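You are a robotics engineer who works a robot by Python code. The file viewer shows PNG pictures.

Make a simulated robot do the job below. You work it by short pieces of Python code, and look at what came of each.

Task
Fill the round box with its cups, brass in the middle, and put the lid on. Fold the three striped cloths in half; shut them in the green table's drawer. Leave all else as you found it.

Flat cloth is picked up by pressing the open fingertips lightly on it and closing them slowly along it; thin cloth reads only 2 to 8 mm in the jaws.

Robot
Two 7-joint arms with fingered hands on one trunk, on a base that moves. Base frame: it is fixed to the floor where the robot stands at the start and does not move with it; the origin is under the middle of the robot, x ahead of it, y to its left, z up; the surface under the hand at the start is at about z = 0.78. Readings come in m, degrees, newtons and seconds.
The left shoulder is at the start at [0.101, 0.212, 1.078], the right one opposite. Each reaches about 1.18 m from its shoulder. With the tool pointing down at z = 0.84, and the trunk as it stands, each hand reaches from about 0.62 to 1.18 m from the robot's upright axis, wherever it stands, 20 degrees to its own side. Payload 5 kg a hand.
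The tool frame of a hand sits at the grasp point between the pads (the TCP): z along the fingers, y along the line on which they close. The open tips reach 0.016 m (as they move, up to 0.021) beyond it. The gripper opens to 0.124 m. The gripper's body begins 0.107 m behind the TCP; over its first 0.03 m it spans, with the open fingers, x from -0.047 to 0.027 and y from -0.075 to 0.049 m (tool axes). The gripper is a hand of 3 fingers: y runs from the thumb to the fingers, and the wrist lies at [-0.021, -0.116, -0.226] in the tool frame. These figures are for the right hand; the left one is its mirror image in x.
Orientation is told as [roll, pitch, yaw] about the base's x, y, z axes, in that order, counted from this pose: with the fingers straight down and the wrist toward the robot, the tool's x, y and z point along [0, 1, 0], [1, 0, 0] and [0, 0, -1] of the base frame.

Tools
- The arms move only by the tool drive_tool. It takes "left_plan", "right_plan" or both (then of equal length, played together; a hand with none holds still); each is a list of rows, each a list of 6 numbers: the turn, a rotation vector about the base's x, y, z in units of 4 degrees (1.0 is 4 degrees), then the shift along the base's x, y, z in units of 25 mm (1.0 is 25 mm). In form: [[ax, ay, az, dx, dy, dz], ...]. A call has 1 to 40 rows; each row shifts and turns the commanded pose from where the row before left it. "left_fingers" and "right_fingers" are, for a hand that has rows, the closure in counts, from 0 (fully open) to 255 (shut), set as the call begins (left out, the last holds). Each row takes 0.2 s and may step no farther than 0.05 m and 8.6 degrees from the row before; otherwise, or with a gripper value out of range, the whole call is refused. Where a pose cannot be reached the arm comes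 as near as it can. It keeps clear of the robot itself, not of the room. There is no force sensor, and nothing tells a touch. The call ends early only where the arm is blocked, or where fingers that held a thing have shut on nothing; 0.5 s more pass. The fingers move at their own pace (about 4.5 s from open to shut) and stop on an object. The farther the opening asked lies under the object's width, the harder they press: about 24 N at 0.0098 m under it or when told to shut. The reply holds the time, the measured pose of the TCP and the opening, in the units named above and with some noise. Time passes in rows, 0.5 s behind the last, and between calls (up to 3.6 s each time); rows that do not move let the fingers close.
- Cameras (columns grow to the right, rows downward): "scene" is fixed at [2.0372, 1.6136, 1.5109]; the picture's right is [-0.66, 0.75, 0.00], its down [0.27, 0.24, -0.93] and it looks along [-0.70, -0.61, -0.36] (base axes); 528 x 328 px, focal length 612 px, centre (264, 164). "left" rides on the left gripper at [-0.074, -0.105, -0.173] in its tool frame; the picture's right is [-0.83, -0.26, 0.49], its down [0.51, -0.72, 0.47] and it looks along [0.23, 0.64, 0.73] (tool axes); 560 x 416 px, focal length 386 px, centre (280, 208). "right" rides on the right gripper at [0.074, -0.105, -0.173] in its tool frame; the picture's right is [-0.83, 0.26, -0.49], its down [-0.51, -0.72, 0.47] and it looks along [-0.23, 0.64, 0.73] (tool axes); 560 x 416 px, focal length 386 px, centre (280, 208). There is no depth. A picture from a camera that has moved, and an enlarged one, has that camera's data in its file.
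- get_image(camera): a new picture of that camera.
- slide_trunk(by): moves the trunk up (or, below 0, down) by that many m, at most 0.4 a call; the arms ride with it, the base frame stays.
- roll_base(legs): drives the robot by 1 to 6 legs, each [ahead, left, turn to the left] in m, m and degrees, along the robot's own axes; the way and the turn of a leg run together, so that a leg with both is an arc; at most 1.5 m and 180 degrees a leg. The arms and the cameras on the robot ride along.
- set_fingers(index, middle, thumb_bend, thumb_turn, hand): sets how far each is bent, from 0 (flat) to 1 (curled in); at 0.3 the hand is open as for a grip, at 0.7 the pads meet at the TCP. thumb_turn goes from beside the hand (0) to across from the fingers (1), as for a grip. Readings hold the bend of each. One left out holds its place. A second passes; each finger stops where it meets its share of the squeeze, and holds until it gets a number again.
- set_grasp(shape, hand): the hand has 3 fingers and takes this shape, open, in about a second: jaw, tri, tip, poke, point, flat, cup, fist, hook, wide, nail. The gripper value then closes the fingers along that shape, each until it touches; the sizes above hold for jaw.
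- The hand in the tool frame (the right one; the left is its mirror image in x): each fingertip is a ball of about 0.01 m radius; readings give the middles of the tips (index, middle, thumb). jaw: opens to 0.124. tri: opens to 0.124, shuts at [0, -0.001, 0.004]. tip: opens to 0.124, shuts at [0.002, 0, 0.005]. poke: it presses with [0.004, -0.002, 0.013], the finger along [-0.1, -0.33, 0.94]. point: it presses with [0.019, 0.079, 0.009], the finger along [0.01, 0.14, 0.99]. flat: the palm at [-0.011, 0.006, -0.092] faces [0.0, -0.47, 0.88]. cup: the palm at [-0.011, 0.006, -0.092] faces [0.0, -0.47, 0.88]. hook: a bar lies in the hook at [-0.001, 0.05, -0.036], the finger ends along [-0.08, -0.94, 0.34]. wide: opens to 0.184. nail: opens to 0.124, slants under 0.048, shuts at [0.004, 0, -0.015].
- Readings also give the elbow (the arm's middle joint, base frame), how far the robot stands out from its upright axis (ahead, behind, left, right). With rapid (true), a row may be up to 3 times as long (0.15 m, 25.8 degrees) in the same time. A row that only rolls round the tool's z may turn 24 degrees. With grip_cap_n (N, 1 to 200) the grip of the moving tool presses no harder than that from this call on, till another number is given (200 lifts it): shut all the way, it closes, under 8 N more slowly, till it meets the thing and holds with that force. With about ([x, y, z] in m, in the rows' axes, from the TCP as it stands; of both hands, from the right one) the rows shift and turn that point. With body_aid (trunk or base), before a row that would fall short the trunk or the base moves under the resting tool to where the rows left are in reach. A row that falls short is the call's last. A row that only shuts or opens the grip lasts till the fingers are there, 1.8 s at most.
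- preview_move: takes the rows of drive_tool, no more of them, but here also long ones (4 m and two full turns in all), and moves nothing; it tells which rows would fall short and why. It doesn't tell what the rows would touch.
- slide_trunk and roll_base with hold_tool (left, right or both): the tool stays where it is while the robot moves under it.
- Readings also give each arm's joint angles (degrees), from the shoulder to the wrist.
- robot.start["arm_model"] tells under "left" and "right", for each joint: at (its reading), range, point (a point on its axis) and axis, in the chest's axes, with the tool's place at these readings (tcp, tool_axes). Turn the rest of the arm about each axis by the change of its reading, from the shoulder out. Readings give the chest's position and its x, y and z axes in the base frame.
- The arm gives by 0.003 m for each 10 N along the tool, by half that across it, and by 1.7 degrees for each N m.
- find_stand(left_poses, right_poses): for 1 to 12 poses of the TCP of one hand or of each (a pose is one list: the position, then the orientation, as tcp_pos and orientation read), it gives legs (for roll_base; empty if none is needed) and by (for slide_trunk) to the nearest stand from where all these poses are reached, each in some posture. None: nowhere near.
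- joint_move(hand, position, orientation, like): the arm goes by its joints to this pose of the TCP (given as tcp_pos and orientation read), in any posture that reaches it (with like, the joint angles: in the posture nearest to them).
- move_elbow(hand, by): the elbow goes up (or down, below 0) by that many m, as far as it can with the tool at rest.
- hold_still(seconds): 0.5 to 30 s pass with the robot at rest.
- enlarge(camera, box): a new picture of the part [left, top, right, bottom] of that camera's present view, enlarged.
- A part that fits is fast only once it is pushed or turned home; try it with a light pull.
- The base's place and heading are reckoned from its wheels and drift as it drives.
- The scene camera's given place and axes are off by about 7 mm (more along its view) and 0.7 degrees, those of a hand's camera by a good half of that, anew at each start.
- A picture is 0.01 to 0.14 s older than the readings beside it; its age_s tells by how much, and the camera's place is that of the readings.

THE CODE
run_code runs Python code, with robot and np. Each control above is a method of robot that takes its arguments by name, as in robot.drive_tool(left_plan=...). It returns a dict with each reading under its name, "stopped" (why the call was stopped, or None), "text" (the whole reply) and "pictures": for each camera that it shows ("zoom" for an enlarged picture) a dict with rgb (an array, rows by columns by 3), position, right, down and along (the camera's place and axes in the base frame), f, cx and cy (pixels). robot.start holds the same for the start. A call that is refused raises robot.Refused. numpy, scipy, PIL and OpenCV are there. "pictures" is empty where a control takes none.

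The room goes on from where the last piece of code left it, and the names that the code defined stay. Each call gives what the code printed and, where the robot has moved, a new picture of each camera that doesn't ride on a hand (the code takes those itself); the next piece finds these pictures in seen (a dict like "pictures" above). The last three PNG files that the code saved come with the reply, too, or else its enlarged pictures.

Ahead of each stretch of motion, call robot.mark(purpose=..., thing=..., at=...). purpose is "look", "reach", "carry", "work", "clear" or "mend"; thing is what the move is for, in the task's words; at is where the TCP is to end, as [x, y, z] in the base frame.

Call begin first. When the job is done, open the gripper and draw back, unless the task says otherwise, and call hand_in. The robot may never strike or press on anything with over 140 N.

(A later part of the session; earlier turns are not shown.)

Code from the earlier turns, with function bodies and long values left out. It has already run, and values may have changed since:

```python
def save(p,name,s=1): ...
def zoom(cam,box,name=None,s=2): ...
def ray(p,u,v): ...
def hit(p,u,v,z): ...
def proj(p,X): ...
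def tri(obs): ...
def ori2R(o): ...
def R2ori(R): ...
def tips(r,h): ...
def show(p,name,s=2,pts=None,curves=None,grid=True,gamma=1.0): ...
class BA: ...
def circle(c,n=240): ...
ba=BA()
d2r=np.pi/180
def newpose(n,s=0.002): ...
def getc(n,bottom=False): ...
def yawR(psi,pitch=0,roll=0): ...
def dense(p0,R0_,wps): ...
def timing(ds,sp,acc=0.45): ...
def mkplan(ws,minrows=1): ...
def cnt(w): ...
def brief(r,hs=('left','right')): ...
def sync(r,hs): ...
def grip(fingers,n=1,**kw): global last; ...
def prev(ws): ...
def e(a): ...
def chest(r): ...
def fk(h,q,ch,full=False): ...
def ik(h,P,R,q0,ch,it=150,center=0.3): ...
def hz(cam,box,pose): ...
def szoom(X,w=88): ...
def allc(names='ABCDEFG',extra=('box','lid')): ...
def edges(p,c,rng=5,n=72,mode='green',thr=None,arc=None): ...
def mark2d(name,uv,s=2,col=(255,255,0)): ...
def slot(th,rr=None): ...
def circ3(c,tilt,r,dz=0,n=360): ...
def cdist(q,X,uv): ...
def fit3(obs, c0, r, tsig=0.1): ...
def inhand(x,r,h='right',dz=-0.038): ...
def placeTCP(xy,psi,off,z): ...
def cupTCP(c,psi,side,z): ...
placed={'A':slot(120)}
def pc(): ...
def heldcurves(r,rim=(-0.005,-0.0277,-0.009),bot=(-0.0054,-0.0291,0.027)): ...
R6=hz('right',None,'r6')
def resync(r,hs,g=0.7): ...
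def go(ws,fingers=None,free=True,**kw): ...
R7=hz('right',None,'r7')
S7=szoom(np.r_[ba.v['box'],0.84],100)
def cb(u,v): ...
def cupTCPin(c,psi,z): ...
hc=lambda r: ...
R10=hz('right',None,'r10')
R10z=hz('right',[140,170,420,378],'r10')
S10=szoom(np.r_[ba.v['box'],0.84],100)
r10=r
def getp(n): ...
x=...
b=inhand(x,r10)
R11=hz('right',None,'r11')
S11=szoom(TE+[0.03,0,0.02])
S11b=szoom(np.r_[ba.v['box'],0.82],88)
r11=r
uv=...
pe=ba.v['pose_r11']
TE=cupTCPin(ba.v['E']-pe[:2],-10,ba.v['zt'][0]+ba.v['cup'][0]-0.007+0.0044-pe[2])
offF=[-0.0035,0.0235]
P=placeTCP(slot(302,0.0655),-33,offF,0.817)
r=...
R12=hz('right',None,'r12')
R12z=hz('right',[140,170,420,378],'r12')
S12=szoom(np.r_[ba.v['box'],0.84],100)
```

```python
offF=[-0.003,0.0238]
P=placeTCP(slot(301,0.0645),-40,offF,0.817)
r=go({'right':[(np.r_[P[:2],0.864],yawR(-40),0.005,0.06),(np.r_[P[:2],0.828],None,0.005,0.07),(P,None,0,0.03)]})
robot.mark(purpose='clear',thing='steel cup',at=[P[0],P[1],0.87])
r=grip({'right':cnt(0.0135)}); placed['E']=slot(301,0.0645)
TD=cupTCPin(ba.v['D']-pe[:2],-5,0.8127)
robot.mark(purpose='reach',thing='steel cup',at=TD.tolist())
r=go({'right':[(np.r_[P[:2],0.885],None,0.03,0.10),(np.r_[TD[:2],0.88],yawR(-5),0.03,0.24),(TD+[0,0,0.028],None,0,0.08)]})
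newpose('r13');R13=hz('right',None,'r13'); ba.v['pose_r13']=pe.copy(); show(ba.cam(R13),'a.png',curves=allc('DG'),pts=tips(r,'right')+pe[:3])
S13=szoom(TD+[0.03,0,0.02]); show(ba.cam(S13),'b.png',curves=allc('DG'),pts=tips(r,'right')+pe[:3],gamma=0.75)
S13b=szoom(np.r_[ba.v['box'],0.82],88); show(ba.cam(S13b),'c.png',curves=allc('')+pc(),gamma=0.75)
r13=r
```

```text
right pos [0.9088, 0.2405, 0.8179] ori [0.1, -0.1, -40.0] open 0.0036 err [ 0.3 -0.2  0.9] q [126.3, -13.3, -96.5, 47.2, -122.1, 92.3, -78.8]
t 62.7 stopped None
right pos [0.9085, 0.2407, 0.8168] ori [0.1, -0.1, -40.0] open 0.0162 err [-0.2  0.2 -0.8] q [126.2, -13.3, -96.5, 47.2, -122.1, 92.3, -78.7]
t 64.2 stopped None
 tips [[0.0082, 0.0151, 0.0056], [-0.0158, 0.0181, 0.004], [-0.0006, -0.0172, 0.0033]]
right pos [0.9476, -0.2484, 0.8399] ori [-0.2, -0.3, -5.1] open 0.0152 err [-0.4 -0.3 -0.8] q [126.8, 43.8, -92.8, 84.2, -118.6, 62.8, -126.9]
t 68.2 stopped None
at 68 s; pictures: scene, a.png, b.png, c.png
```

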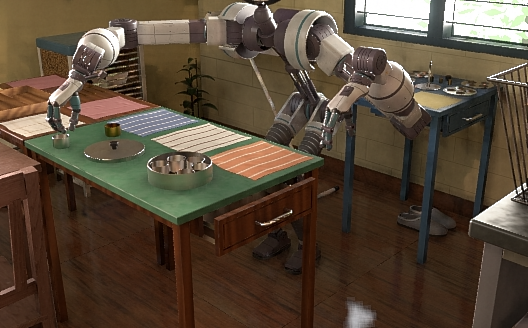

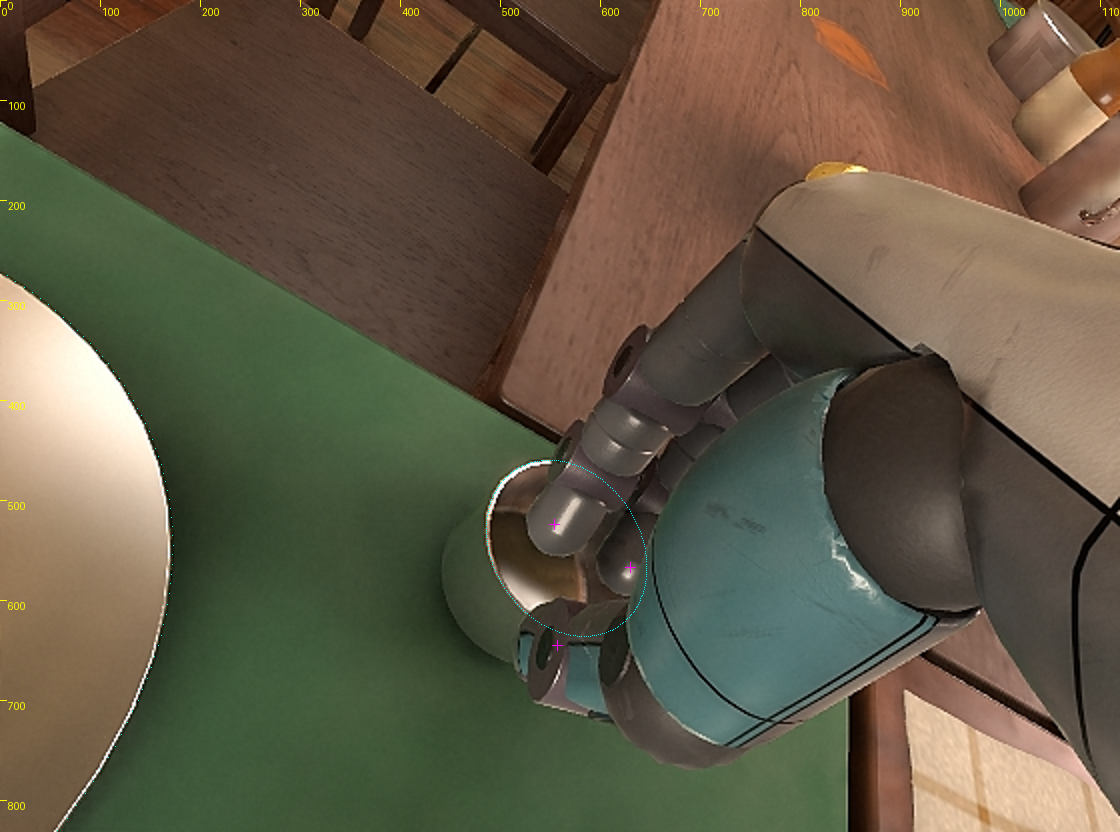

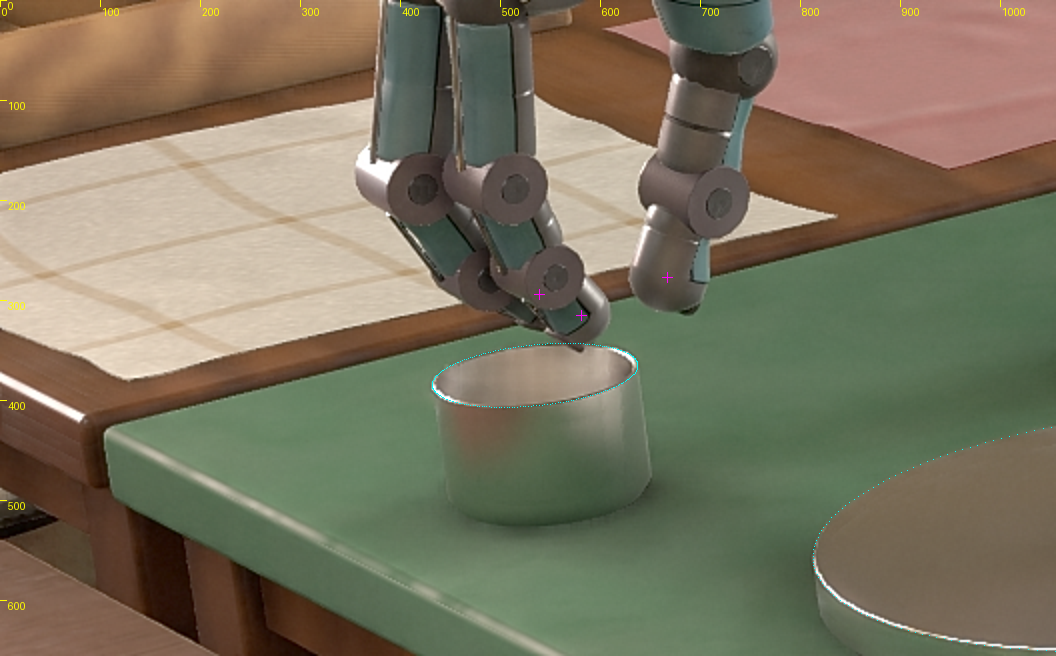

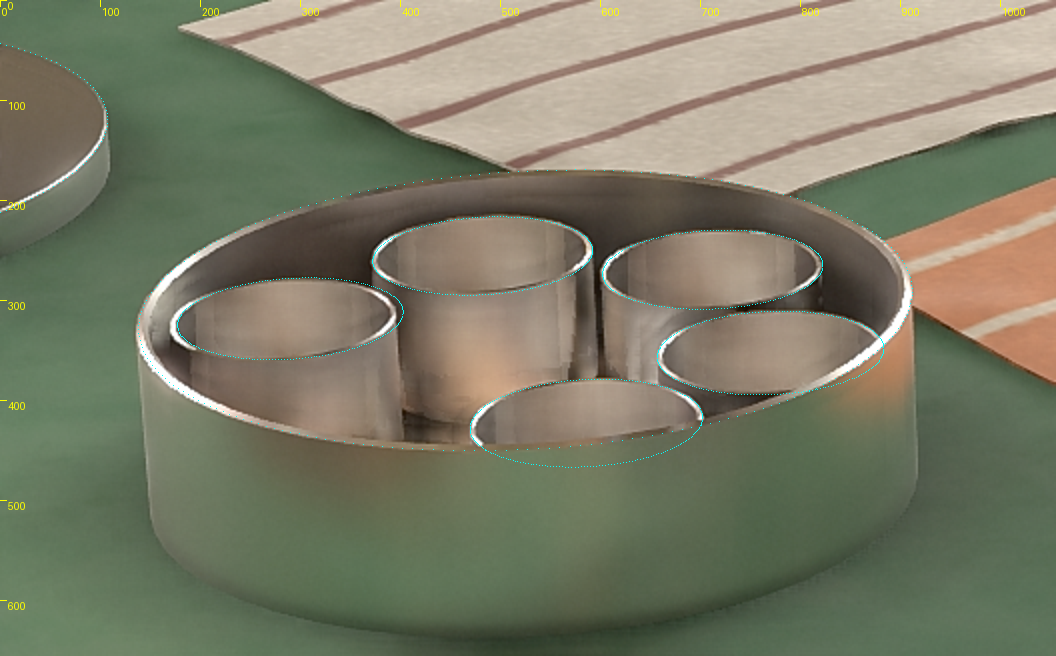

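```python
placed['E']=placed['E']+0.0016*np.array([0.657,-0.754])
r=go({'right':[(TD+[0,0,0.018],None,0.005,0.06),(TD,None,0,0.035)]},free=False)
r=grip({'right':255})
P=placeTCP(slot(0.5,0.064),0,offF,0.817)
robot.mark(purpose='carry',thing='steel cup',at=P.tolist())
r=go({'right':[(np.r_[TD[:2],0.895],None,0.035,0.12),(np.r_[P[:2],0.892],yawR(0),0.015,0.24),(np.r_[P[:2],0.874],None,0,0.08)]})
newpose('r14');R14=hz('right',None,'r14'); show(ba.cam(R14),'a.png',curves=allc('')+pc()+hc(r))
S14=szoom(np.r_[ba.v['box'],0.84],100); show(ba.cam(S14),'b.png',curves=allc('')+pc()+hc(r),gamma=0.75)
r14=r; print(r['right_fingertips'])
```

```text
right pos [0.9484, -0.2481, 0.8128] ori [-0.2, -0.3, -5.1] open 0.0152 err [ 0.4 -0.   0.1] q [126.1, 43.6, -94.6, 83.9, -119.6, 60.7, -125.5]
t 69.3 stopped None
right pos [0.9481, -0.248, 0.8129] ori [-0.2, -0.3, -5.1] open 0.0076 err [0.1 0.1 0.2] q [126.0, 43.6, -94.6, 84.0, -119.6, 60.7, -125.5]
t 70.5 stopped None
 tips [[0.0084, 0.0099, 0.0034], [-0.0154, 0.0092, 0.0045], [0.0003, -0.012, 0.0014]]
right pos [0.9326, 0.282, 0.8725] ori [-0.2, -0.3, -0.3] open 0.0058 err [ 0.9  0.1 -1.5] q [129.2, -8.6, -93.1, 52.1, -119.4, 72.1, -113.5]
t 74.3 stopped None
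[[0.0089, 0.0094, 0.0039], [-0.0153, 0.0103, 0.0057], [-0.0001, -0.0125, 0.0029]]
at 74 s; pictures: scene, a.png, b.png
```

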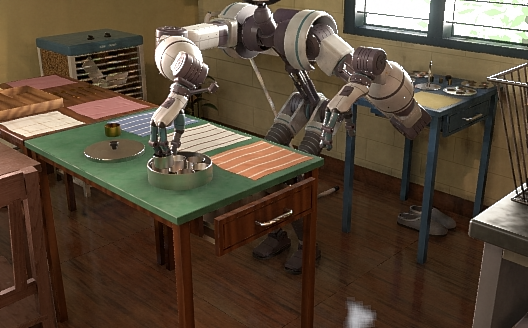

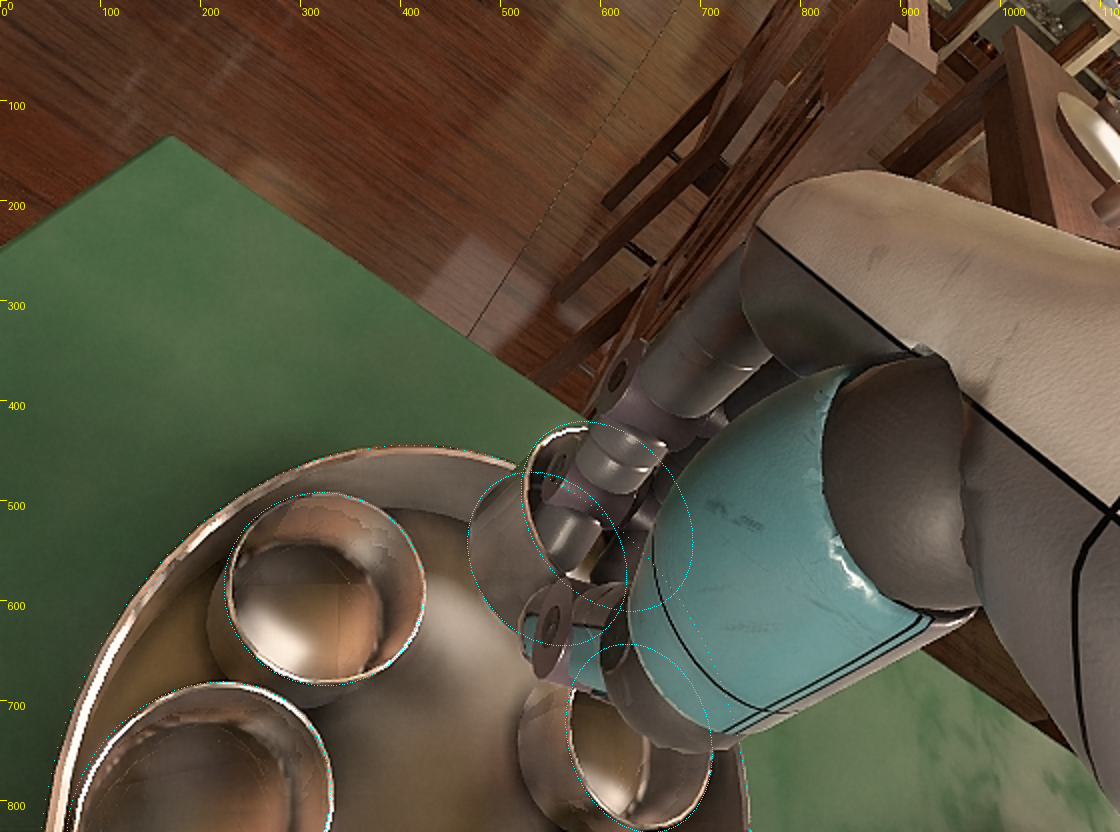

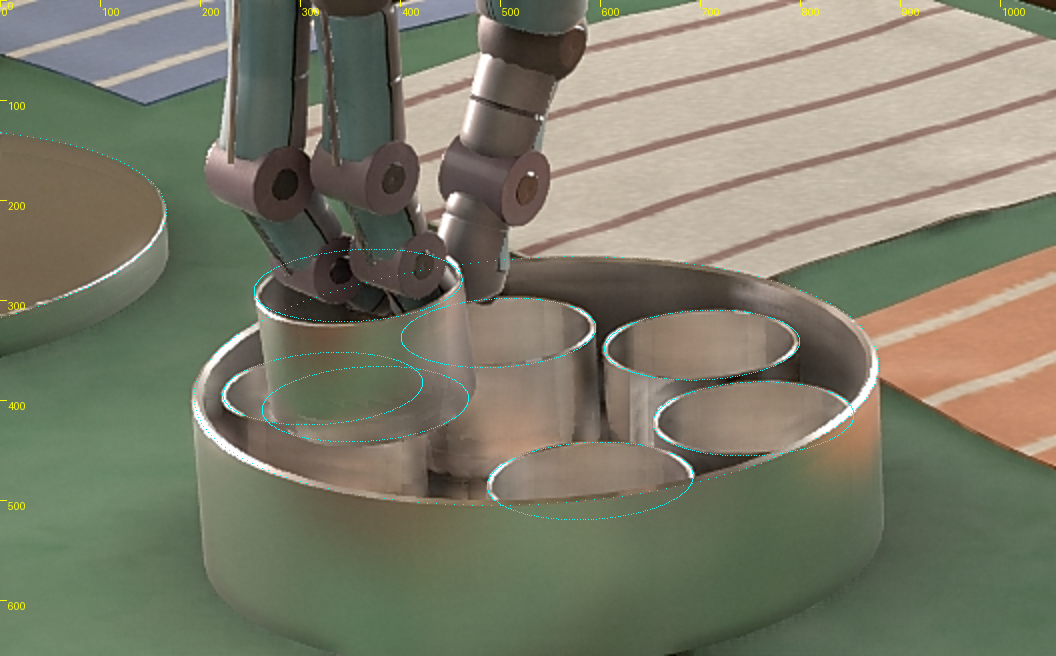

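```python
P=placeTCP(slot(0.5,0.0645),0,offF,0.8172)
r=go({'right':[(np.r_[P[:2],0.864],yawR(0),0.005,0.06),(np.r_[P[:2],0.828],None,0.005,0.07),(P,None,0,0.03)]})
robot.mark(purpose='clear',thing='steel cup',at=[P[0],P[1],0.87])
r=grip({'right':cnt(0.0135)}); placed['D']=slot(0.5,0.065)
TG=cupTCPin(ba.v['G']-pe[:2],-10,0.8127)
robot.mark(purpose='reach',thing='brass cup',at=TG.tolist())
r=go({'right':[(np.r_[P[:2],0.885],None,0.03,0.10),(np.r_[TG[:2],0.88],yawR(-10),0.03,0.24),(TG+[0,0,0.028],None,0,0.08)]})
newpose('r15');R15=hz('right',None,'r15'); ba.v['pose_r15']=pe.copy(); show(ba.cam(R15),'a.png',curves=allc('G'),pts=tips(r,'right')+pe[:3])
S15=szoom(TG+[0.03,0,0.02]); show(ba.cam(S15),'b.png',curves=allc('G'),pts=tips(r,'right')+pe[:3],gamma=0.75)
S15b=szoom(np.r_[ba.v['box'],0.82],88); show(ba.cam(S15b),'c.png',curves=allc('')+pc(),gamma=0.75)
r15=r
```

```text
right pos [0.9325, 0.282, 0.8181] ori [-0.2, -0.4, -0.2] open 0.006 err [0.3 0.1 0.9] q [125.9, -8.7, -95.4, 51.9, -121.7, 69.2, -111.4]
t 75.9 stopped None
right pos [0.9324, 0.2819, 0.818] ori [-0.2, -0.4, -0.2] open 0.0144 err [-0.  -0.1  0.2] q [125.9, -8.7, -95.4, 51.9, -121.7, 69.2, -111.4]
t 77.2 stopped None
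 tips [[0.0083, 0.0147, 0.0035], [-0.0152, 0.0145, 0.0041], [0.0008, -0.0171, 0.0022]]
right pos [0.7527, -0.2106, 0.8412] ori [-0.2, 0.0, -10.0] open 0.0138 err [-0.6  0.5  0.5] q [129.3, 55.4, -95.9, 118.1, -126.3, 76.6, -101.9]
t 81.3 stopped None
at 81 s; pictures: scene, a.png, b.png, c.png
```

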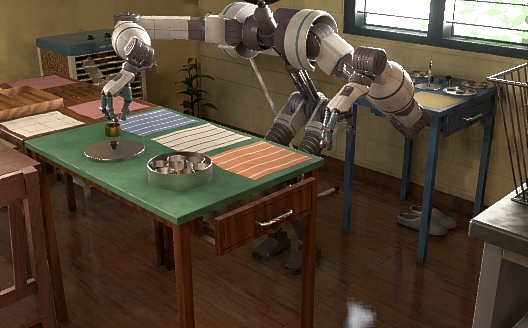

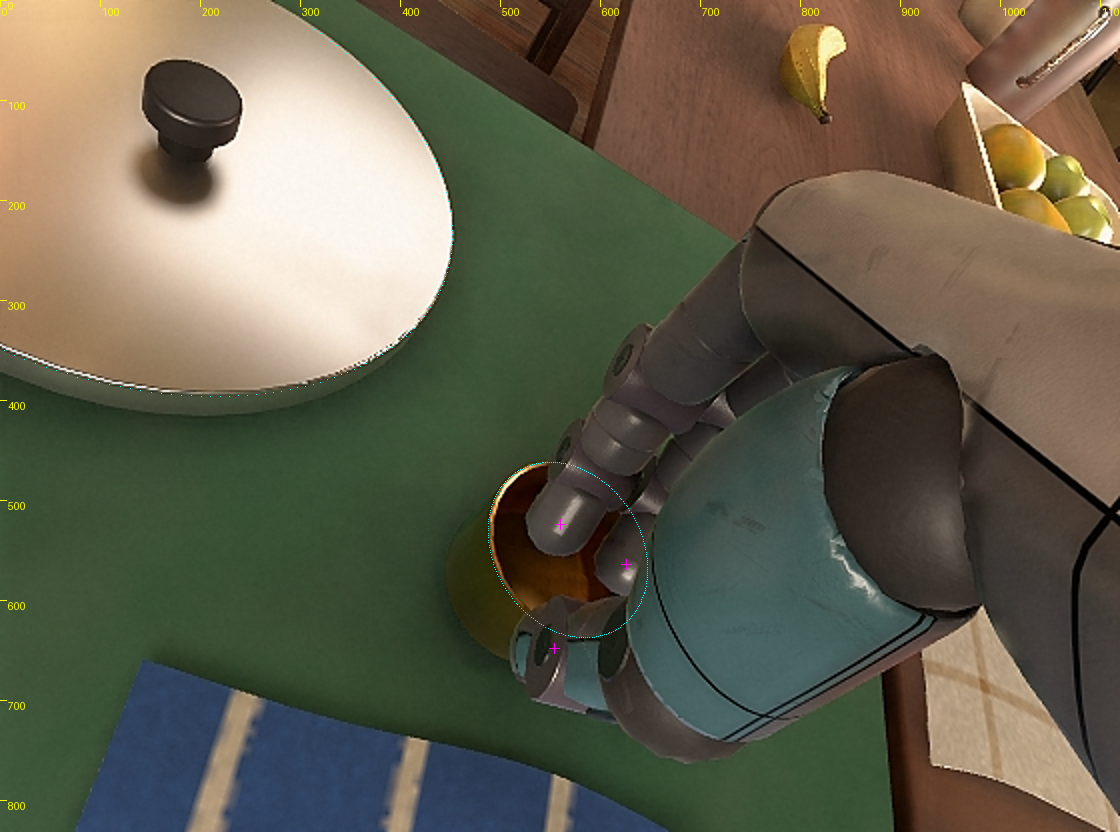

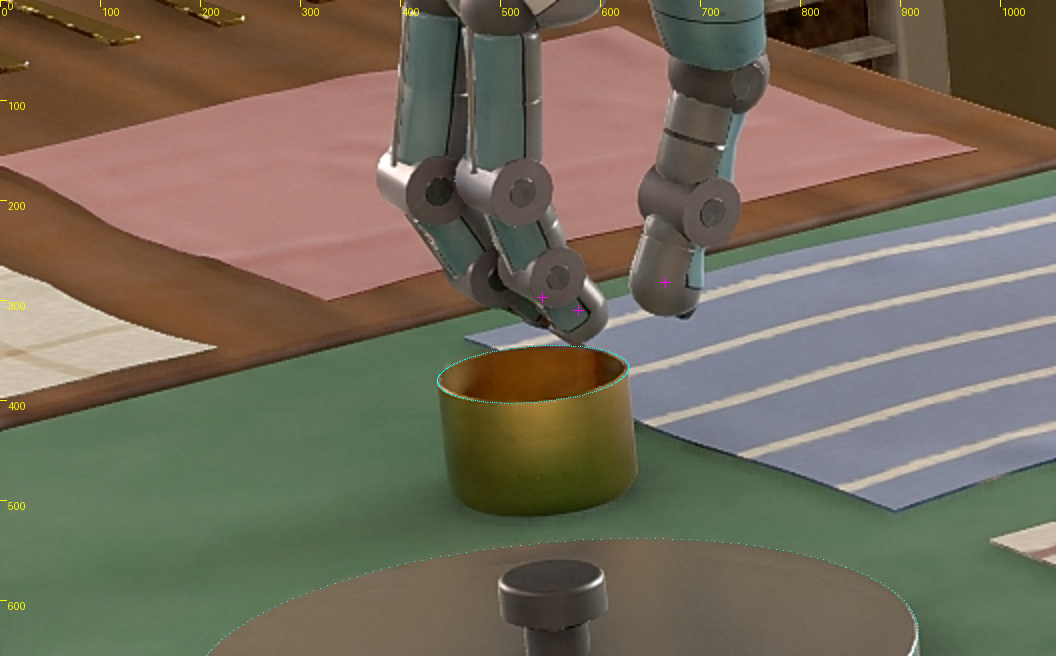

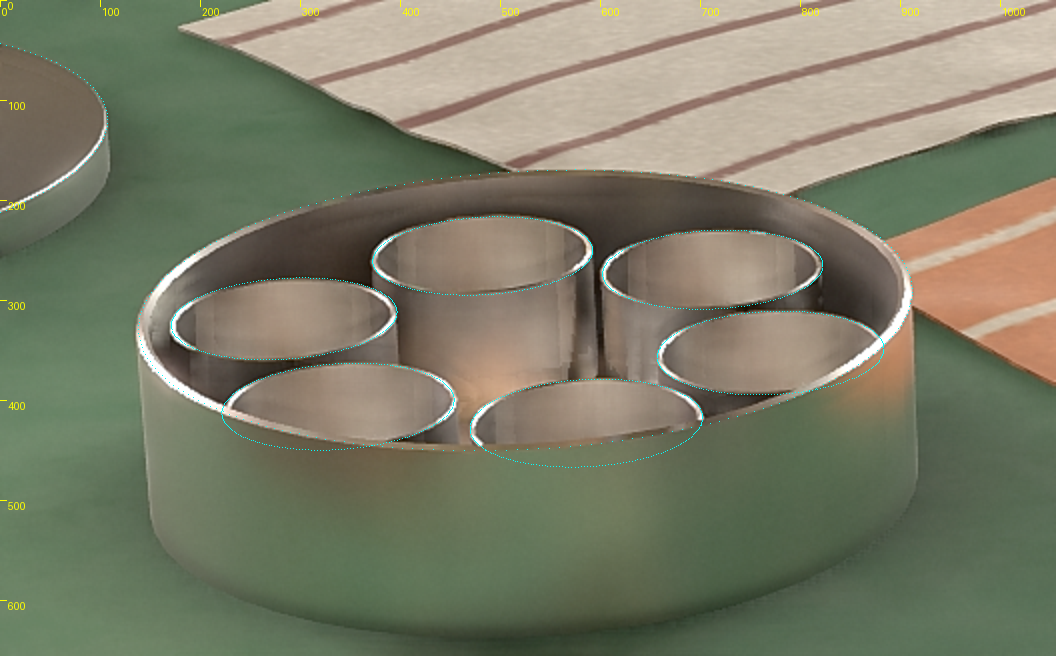

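```python
R15k=hz('right',[40,10,152,93],'r15'); S15k=szoom(np.r_[ba.v['lid'],0.80])
r=go({'right':[(TG+[0,0,0.018],None,0.005,0.06),(TG+[0,0,0.0006],None,0,0.035)]},free=False)
r=grip({'right':255})
ctr=np.array([0.8943,0.2792])
P=placeTCP(ctr,-27,offF,0.82)
robot.mark(purpose='carry',thing='brass cup',at=P.tolist())
r=go({'right':[(np.r_[TG[:2],0.895],None,0.035,0.12),(np.r_[P[:2],0.892],yawR(-27),0.015,0.24),(np.r_[P[:2],0.862],None,0,0.08)]})
newpose('r16');R16=hz('right',None,'r16'); show(ba.cam(R16),'a.png',curves=allc('')+pc()+hc(r))
S16=szoom(np.r_[ba.v['box'],0.84],88); show(ba.cam(S16),'b.png',curves=allc('')+pc()+hc(r),gamma=0.75)
r16=r; print(r['right_fingertips'])
show(ba.cam(R15k),'c.png',gamma=0.6)
```

```text
right pos [0.7538, -0.2111, 0.8131] ori [-0.2, 0.0, -9.9] open 0.0136 err [ 0.5 -0.  -0.2] q [127.6, 55.4, -96.2, 118.0, -128.4, 75.6, -101.2]
t 82.6 stopped None
right pos [0.7537, -0.2111, 0.8133] ori [-0.2, -0.1, -10.0] open 0.0024 err [ 0.4 -0.   0. ] q [127.6, 55.4, -96.2, 118.0, -128.5, 75.7, -101.1]
t 83.8 stopped None
 tips [[0.0083, 0.0107, 0.0051], [-0.0161, 0.01, 0.0056], [0.0002, -0.0125, 0.0036]]
right pos [0.8743, 0.2938, 0.8619] ori [-0.4, -0.2, -27.1] open 0.0024 err [-0.2  1.1 -0.1] q [130.0, -13.7, -94.6, 53.6, -121.1, 90.9, -85.4]
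t 87.9 stopped None
[[0.009, 0.0098, 0.0051], [-0.0161, 0.01, 0.0056], [0.0002, -0.0125, 0.0036]]
at 88 s; pictures: scene, a.png, b.png, c.png
```

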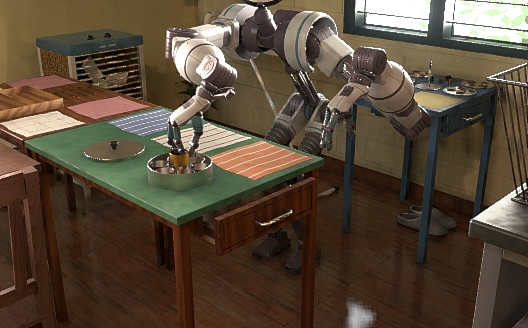

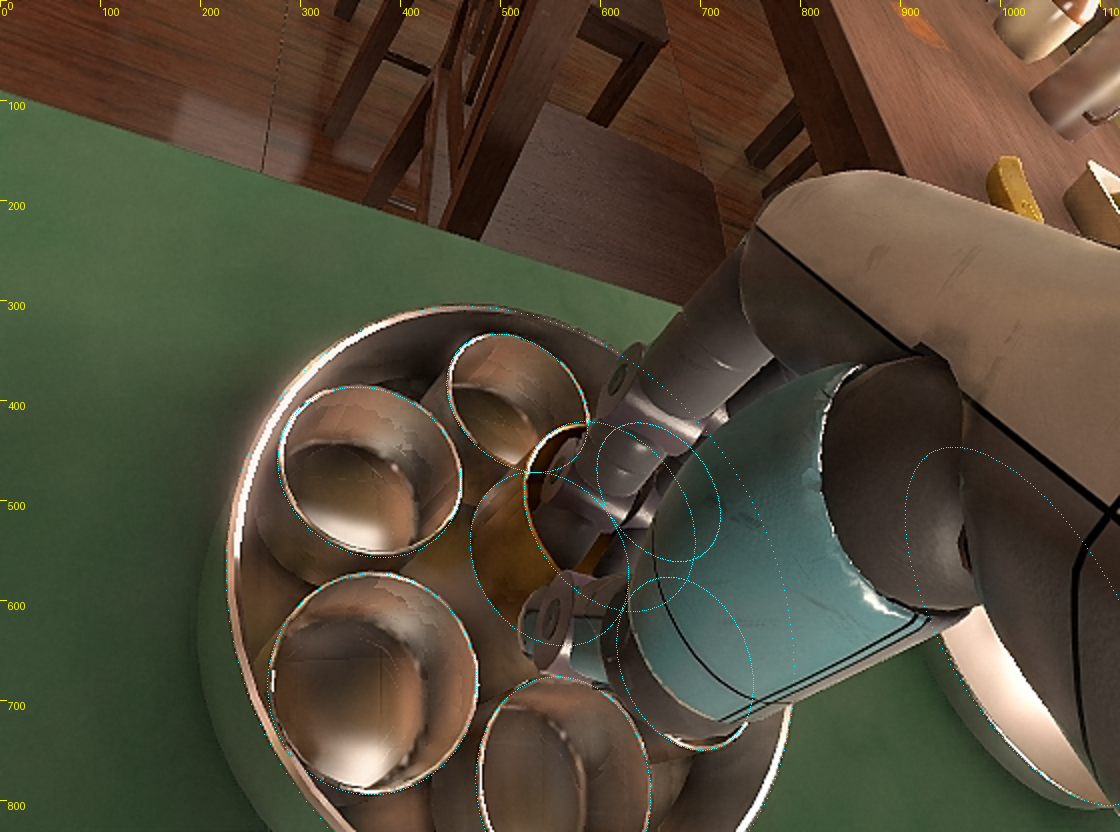

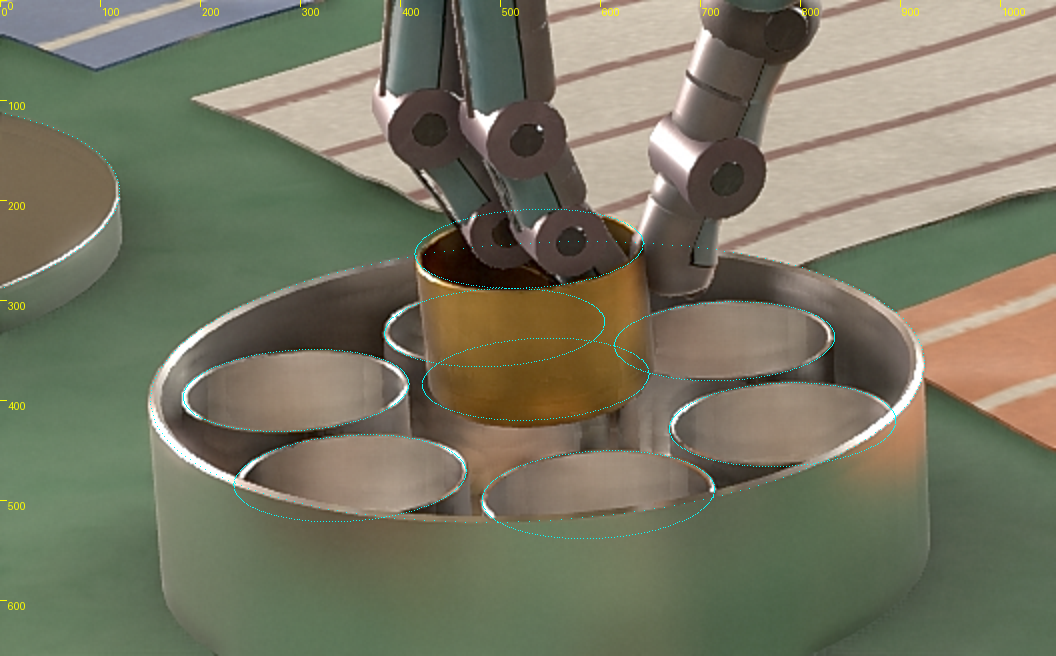

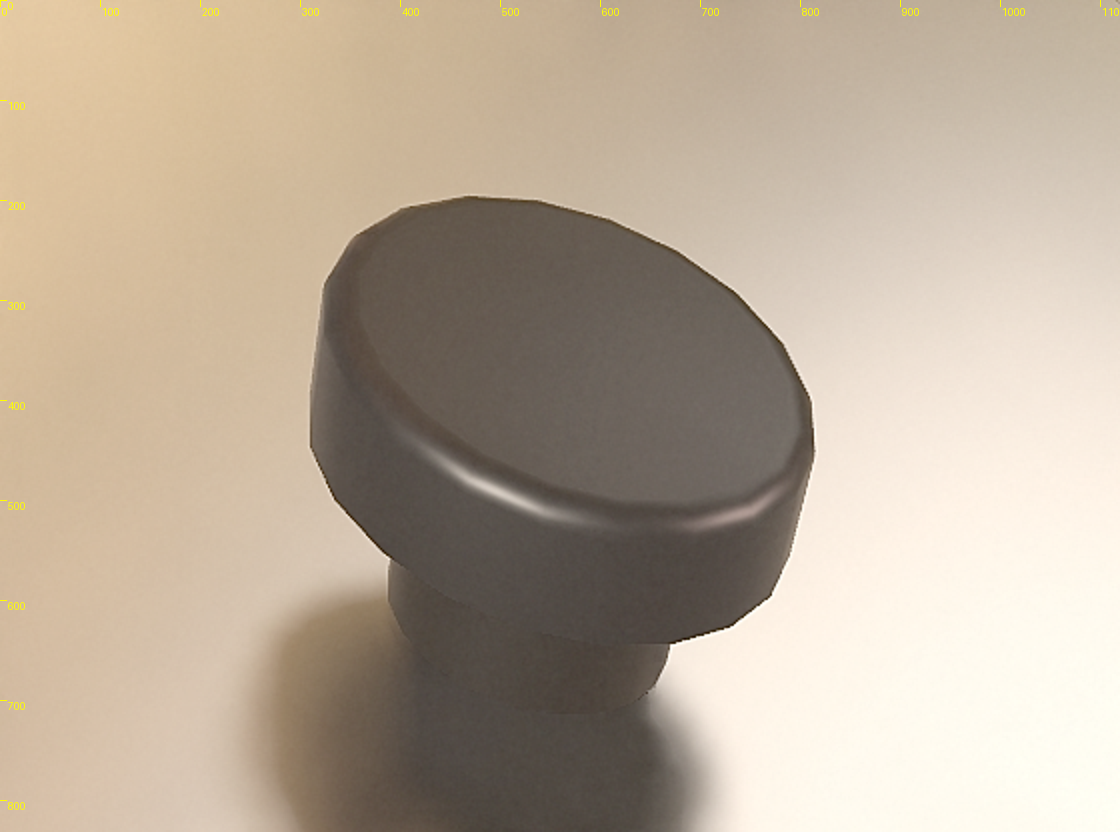

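```python
r=go({'right':[(np.r_[P[:2],0.852],None,0.003,0.04),(np.r_[P[:2],0.83],None,0.003,0.05),(np.r_[P[:2],0.8195],None,0,0.025)]},free=False)
robot.mark(purpose='clear',thing='brass cup',at=[P[0],P[1],0.87])
r=grip({'right':cnt(0.013)}); placed['G']=ctr
S17=szoom(np.r_[ba.v['box'],0.83],88); show(ba.cam(S17),'b.png',curves=allc('')+pc(),gamma=0.75)
uv=edges(R15,getc('lid')(ba.v),rng=5); ba.circ('auto_lid15',getc('lid'),R15,uv,sig=0.5*np.sqrt(len(uv)/6))
ba.add('knob',[0.889,-0.061,0.82,0.0145],[0.01]*4); ba.add('knobh',[0.01],[0.005])
ba.circ('k1',lambda v:v['knob'],R15k,np.array([(470,196),(400,210),(355,235),(610,218),(735,290),(783,343),(812,400),(500,505),(620,530),(730,525)])/2,sig=2.5)
ba.circ('k2',lambda v:v['knob']-[0,0,v['knobh'][0],0],R15k,np.array([(311,446),(335,498),(388,556),(670,644),(732,626),(772,595)])/2,sig=2)
ba.circ('k3',lambda v:v['knob'],S15,np.array([(499,583),(520,566),(555,560),(590,563),(606,576),(555,594)])/2,sig=1)
ba.circ('k4',lambda v:v['knob']-[0,0,v['knobh'][0],0],S15,np.array([(501,614),(520,626),(555,628),(590,621),(607,607)])/2,sig=1)
ba.solve()
for n in ['zt','lid','lidd','boxd','knob','knobh','pose_r15']: print(n,ba.v[n],ba.sd[n])
k=ba.v['knob']; show(ba.cam(S15k),'a.png',curves=allc('')+[circle(k),circle(k-[0,0,ba.v['knobh'][0],0])],gamma=0.7)
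```

```text
right pos [0.8748, 0.2916, 0.819] ori [-0.3, -0.2, -27.1] open 0.0024 err [ 0.3 -1.1 -0.5] q [127.4, -13.6, -96.6, 53.7, -122.4, 88.8, -83.8]
t 89.5 stopped None
right pos [0.8754, 0.291, 0.8194] ori [-0.3, -0.2, -27.1] open 0.0146 err [ 0.9 -1.7 -0.1] q [127.4, -13.6, -96.6, 53.7, -122.4, 88.8, -83.9]
t 90.8 stopped None
 tips [[0.0092, 0.0162, 0.0047], [-0.016, 0.0157, 0.0048], [0.0002, -0.0167, 0.0018]]
zt [0.7783] [0.001]
lid [ 0.8893 -0.0607] [0.001  0.0011]
lidd [0.0135 0.1021] [0.0005 0.0003]
boxd [0.0504 0.099 ] [0.0006 0.0003]
knob [ 0.889  -0.0612  0.8155  0.015 ] [0.0011 0.0012 0.0009 0.0001]
knobh [0.01] [0.0003]
pose_r15 [ 0.0001 -0.0002  0.0003  0.0002 -0.0003 -0.0002] [0.0012 0.0013 0.0015 0.0031 0.0028 0.0033]
at 91 s; pictures: scene, b.png, a.png
```

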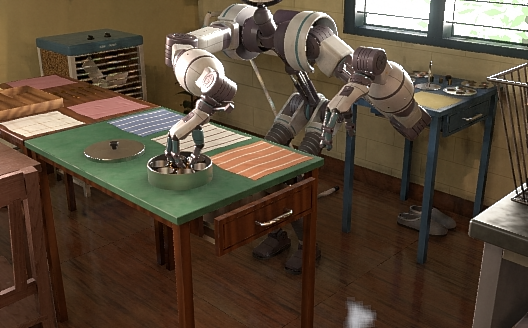

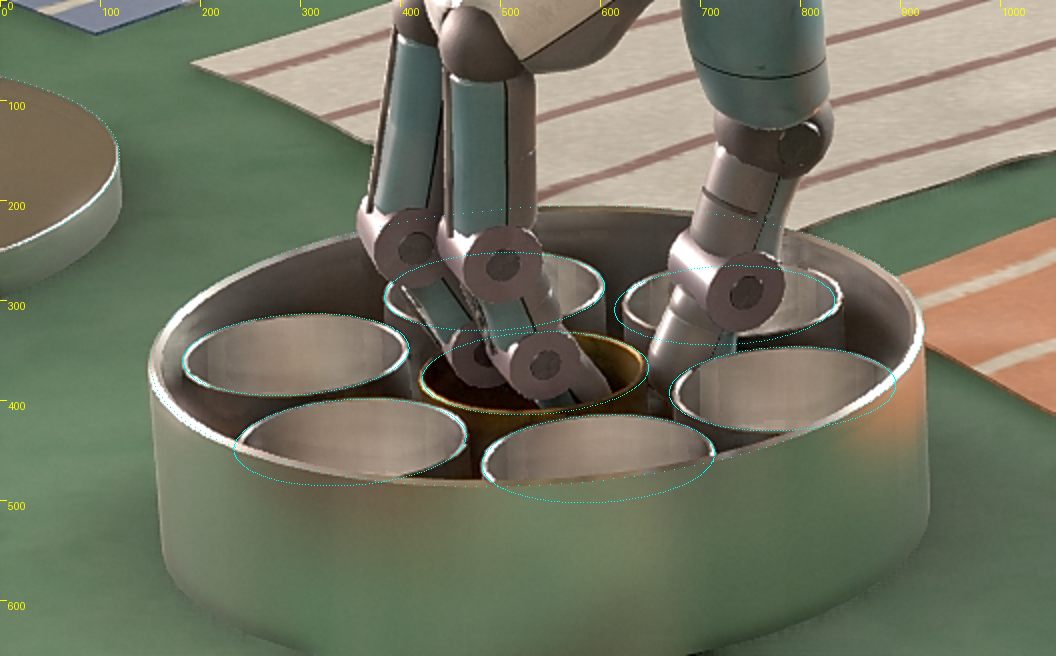

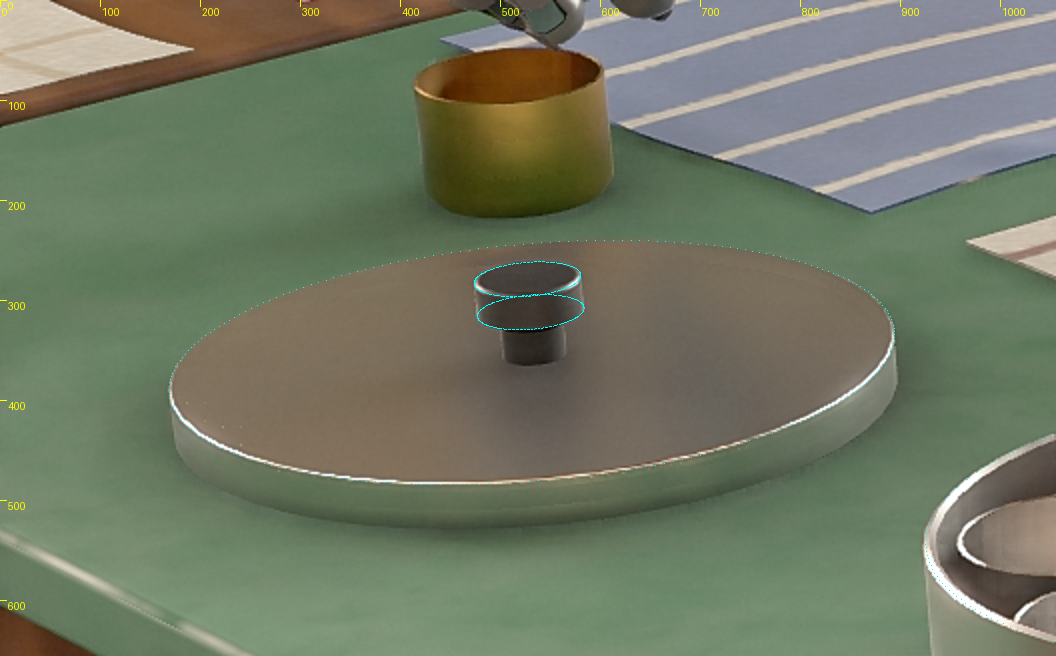

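```python
r=go({'right':[(np.r_[P[:2]+0.001*e(-27),0.83],None,0.003,0.04),(np.r_[P[:2],0.852],None,0,0.08)]})
TL=np.r_[ba.v['knob'][:2]-ba.v['pose_r15'][:2]-0.001*e(-10)+0.0035*e(80),0.8135]
robot.mark(purpose='reach',thing='lid',at=TL.tolist())
r=go({'right':[(np.r_[P[:2]+[0,-0.03],0.875],None,0.03,0.15),(np.r_[TL[:2],0.868],yawR(-10),0.02,0.22),(TL+[0,0,0.024],None,0,0.08)]},{'right':cnt(0.048)})
kc=lambda:[circle(ba.v['knob']),circle(ba.v['knob']-[0,0,0.01,0])]
newpose('r18');R18=hz('right',None,'r18'); show(ba.cam(R18),'a.png',curves=allc('')+kc(),pts=tips(r,'right'))
S18=szoom(TL+[0.0,0,0.01]); show(ba.cam(S18),'b.png',curves=allc('')+kc(),pts=tips(r,'right'),gamma=0.75)
S18b=szoom(np.r_[ba.v['box'],0.81],88); show(ba.cam(S18b),'c.png',curves=allc('')+pc(),gamma=0.75)
r18=r; print(r['right_fingertips'])
```

```text
right pos [0.8747, 0.2928, 0.8515] ori [-0.3, -0.2, -27.1] open 0.0114 err [ 0.2  0.1 -0.5] q [129.6, -13.6, -95.4, 53.7, -121.2, 90.2, -84.9]
t 92.0 stopped None
right pos [0.889, -0.0576, 0.8377] ori [0.2, -0.1, -10.0] open 0.0456 err [ 0.5 -0.3  0.2] q [129.4, 31.2, -95.6, 92.8, -124.0, 75.3, -102.4]
t 94.8 stopped None
[[0.0092, 0.0337, 0.0053], [-0.0159, 0.0336, 0.0051], [0.0005, -0.0352, 0.0033]]
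at 95 s; pictures: scene, a.png, b.png, c.png
```

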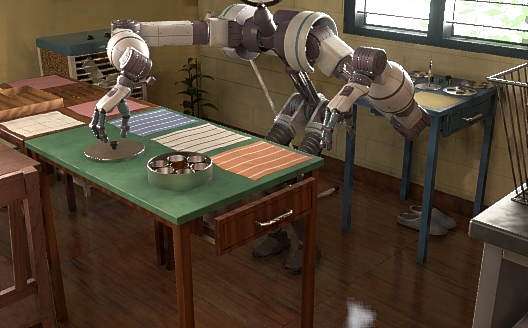

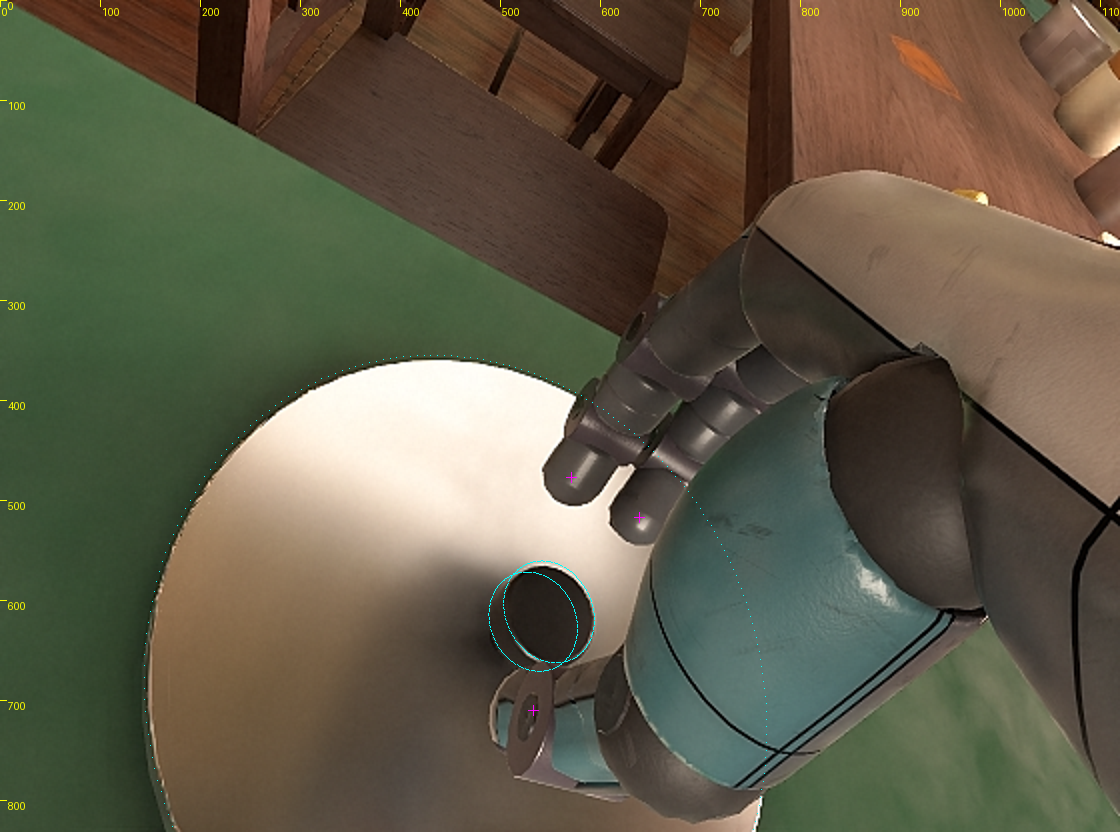

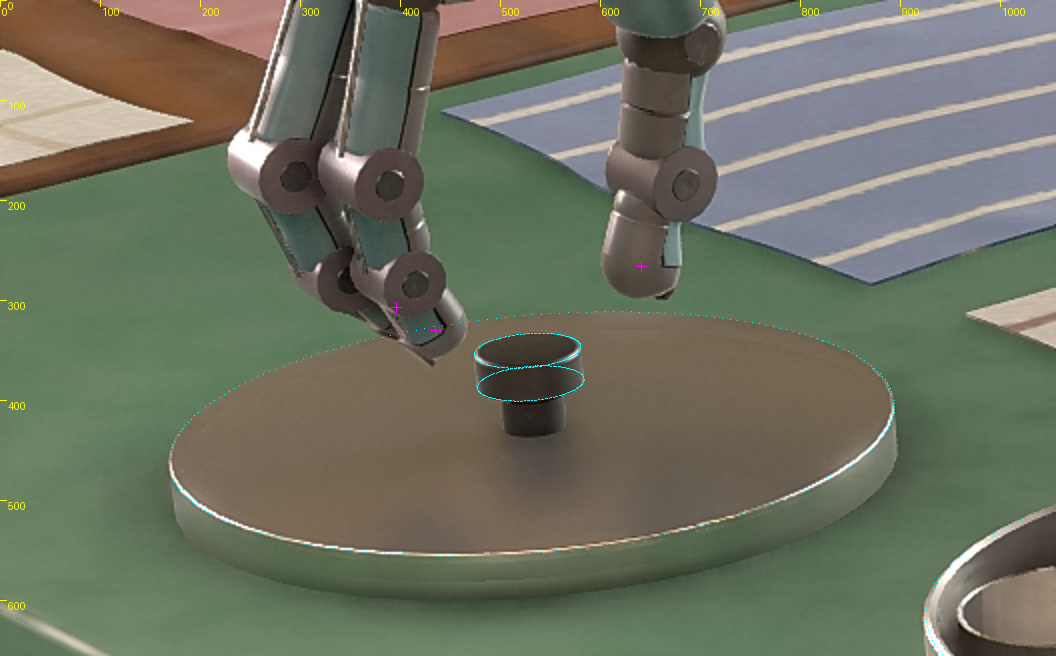

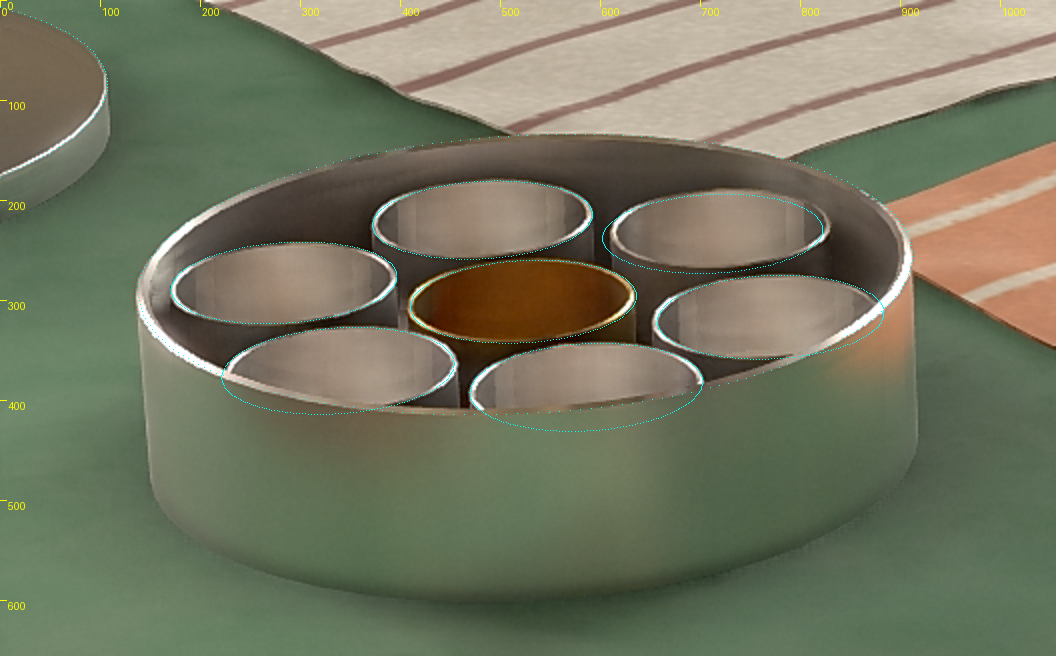

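```python
r=go({'right':[(TL+[0,0,0.012],None,0.004,0.06),(TL,None,0,0.035)]},{'right':cnt(0.04)})
r=grip({'right':255},grip_cap_n=24)
r_gl=r
dxy=ba.v['box']-ba.v['lid']
PL=np.r_[TL[:2]+dxy,TL[2]+0.0504]
robot.mark(purpose='carry',thing='lid',at=(PL-[0,0,0.011]).tolist())
r=go({'right':[(np.r_[TL[:2],PL[2]+0.03],None,0.035,0.10),(PL+[0,0,0.026],None,0.012,0.18),(PL+[0,0,0.012],None,0,0.05)]})
def lidc(r):
    d=np.array(r['right_tcp_pos'])-np.array(r_gl['right_tcp_pos']); c=np.array(getc('lid')(ba.v))+np.r_[d,0]
    return [circle(c),circle(c-[0,0,0.0135,0])]
newpose('r19');R19=hz('right',None,'r19'); show(ba.cam(R19),'a.png',curves=allc('',['box'])+lidc(r)+[circle(getc('box',True)(ba.v))])
S19=szoom(np.r_[ba.v['box'],0.83],88); show(ba.cam(S19),'b.png',curves=allc('',['box'])+lidc(r),gamma=0.75)
r19=r; print(r['right_fingertips'])
```

```text
right pos [0.8884, -0.0572, 0.8132] ori [0.2, -0.1, -10.0] open 0.0392 err [-0.1  0.1 -0.3] q [127.8, 31.1, -96.3, 92.7, -125.7, 74.3, -101.4]
t 96.0 stopped None
right pos [0.8883, -0.0568, 0.813] ori [0.2, -0.1, -10.0] open 0.022 err [-0.1  0.4 -0.3] q [127.8, 31.1, -96.3, 92.8, -125.7, 74.2, -101.3]
t 97.4 stopped None
 tips [[0.0083, 0.017, 0.0049], [-0.0161, 0.0196, 0.0039], [-0.0004, -0.0217, 0.0026]]
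right pos [0.8907, 0.2817, 0.8754] ori [-0.2, 0.1, -10.0] open 0.0192 err [-0.1 -0.  -0.5] q [130.8, -7.7, -93.4, 59.7, -120.9, 81.4, -99.6]
t 101.1 stopped None
[[0.0088, 0.0148, 0.0044], [-0.0162, 0.0197, 0.0041], [-0.0003, -0.0199, 0.0035]]
at 101 s; pictures: scene, a.png, b.png
```

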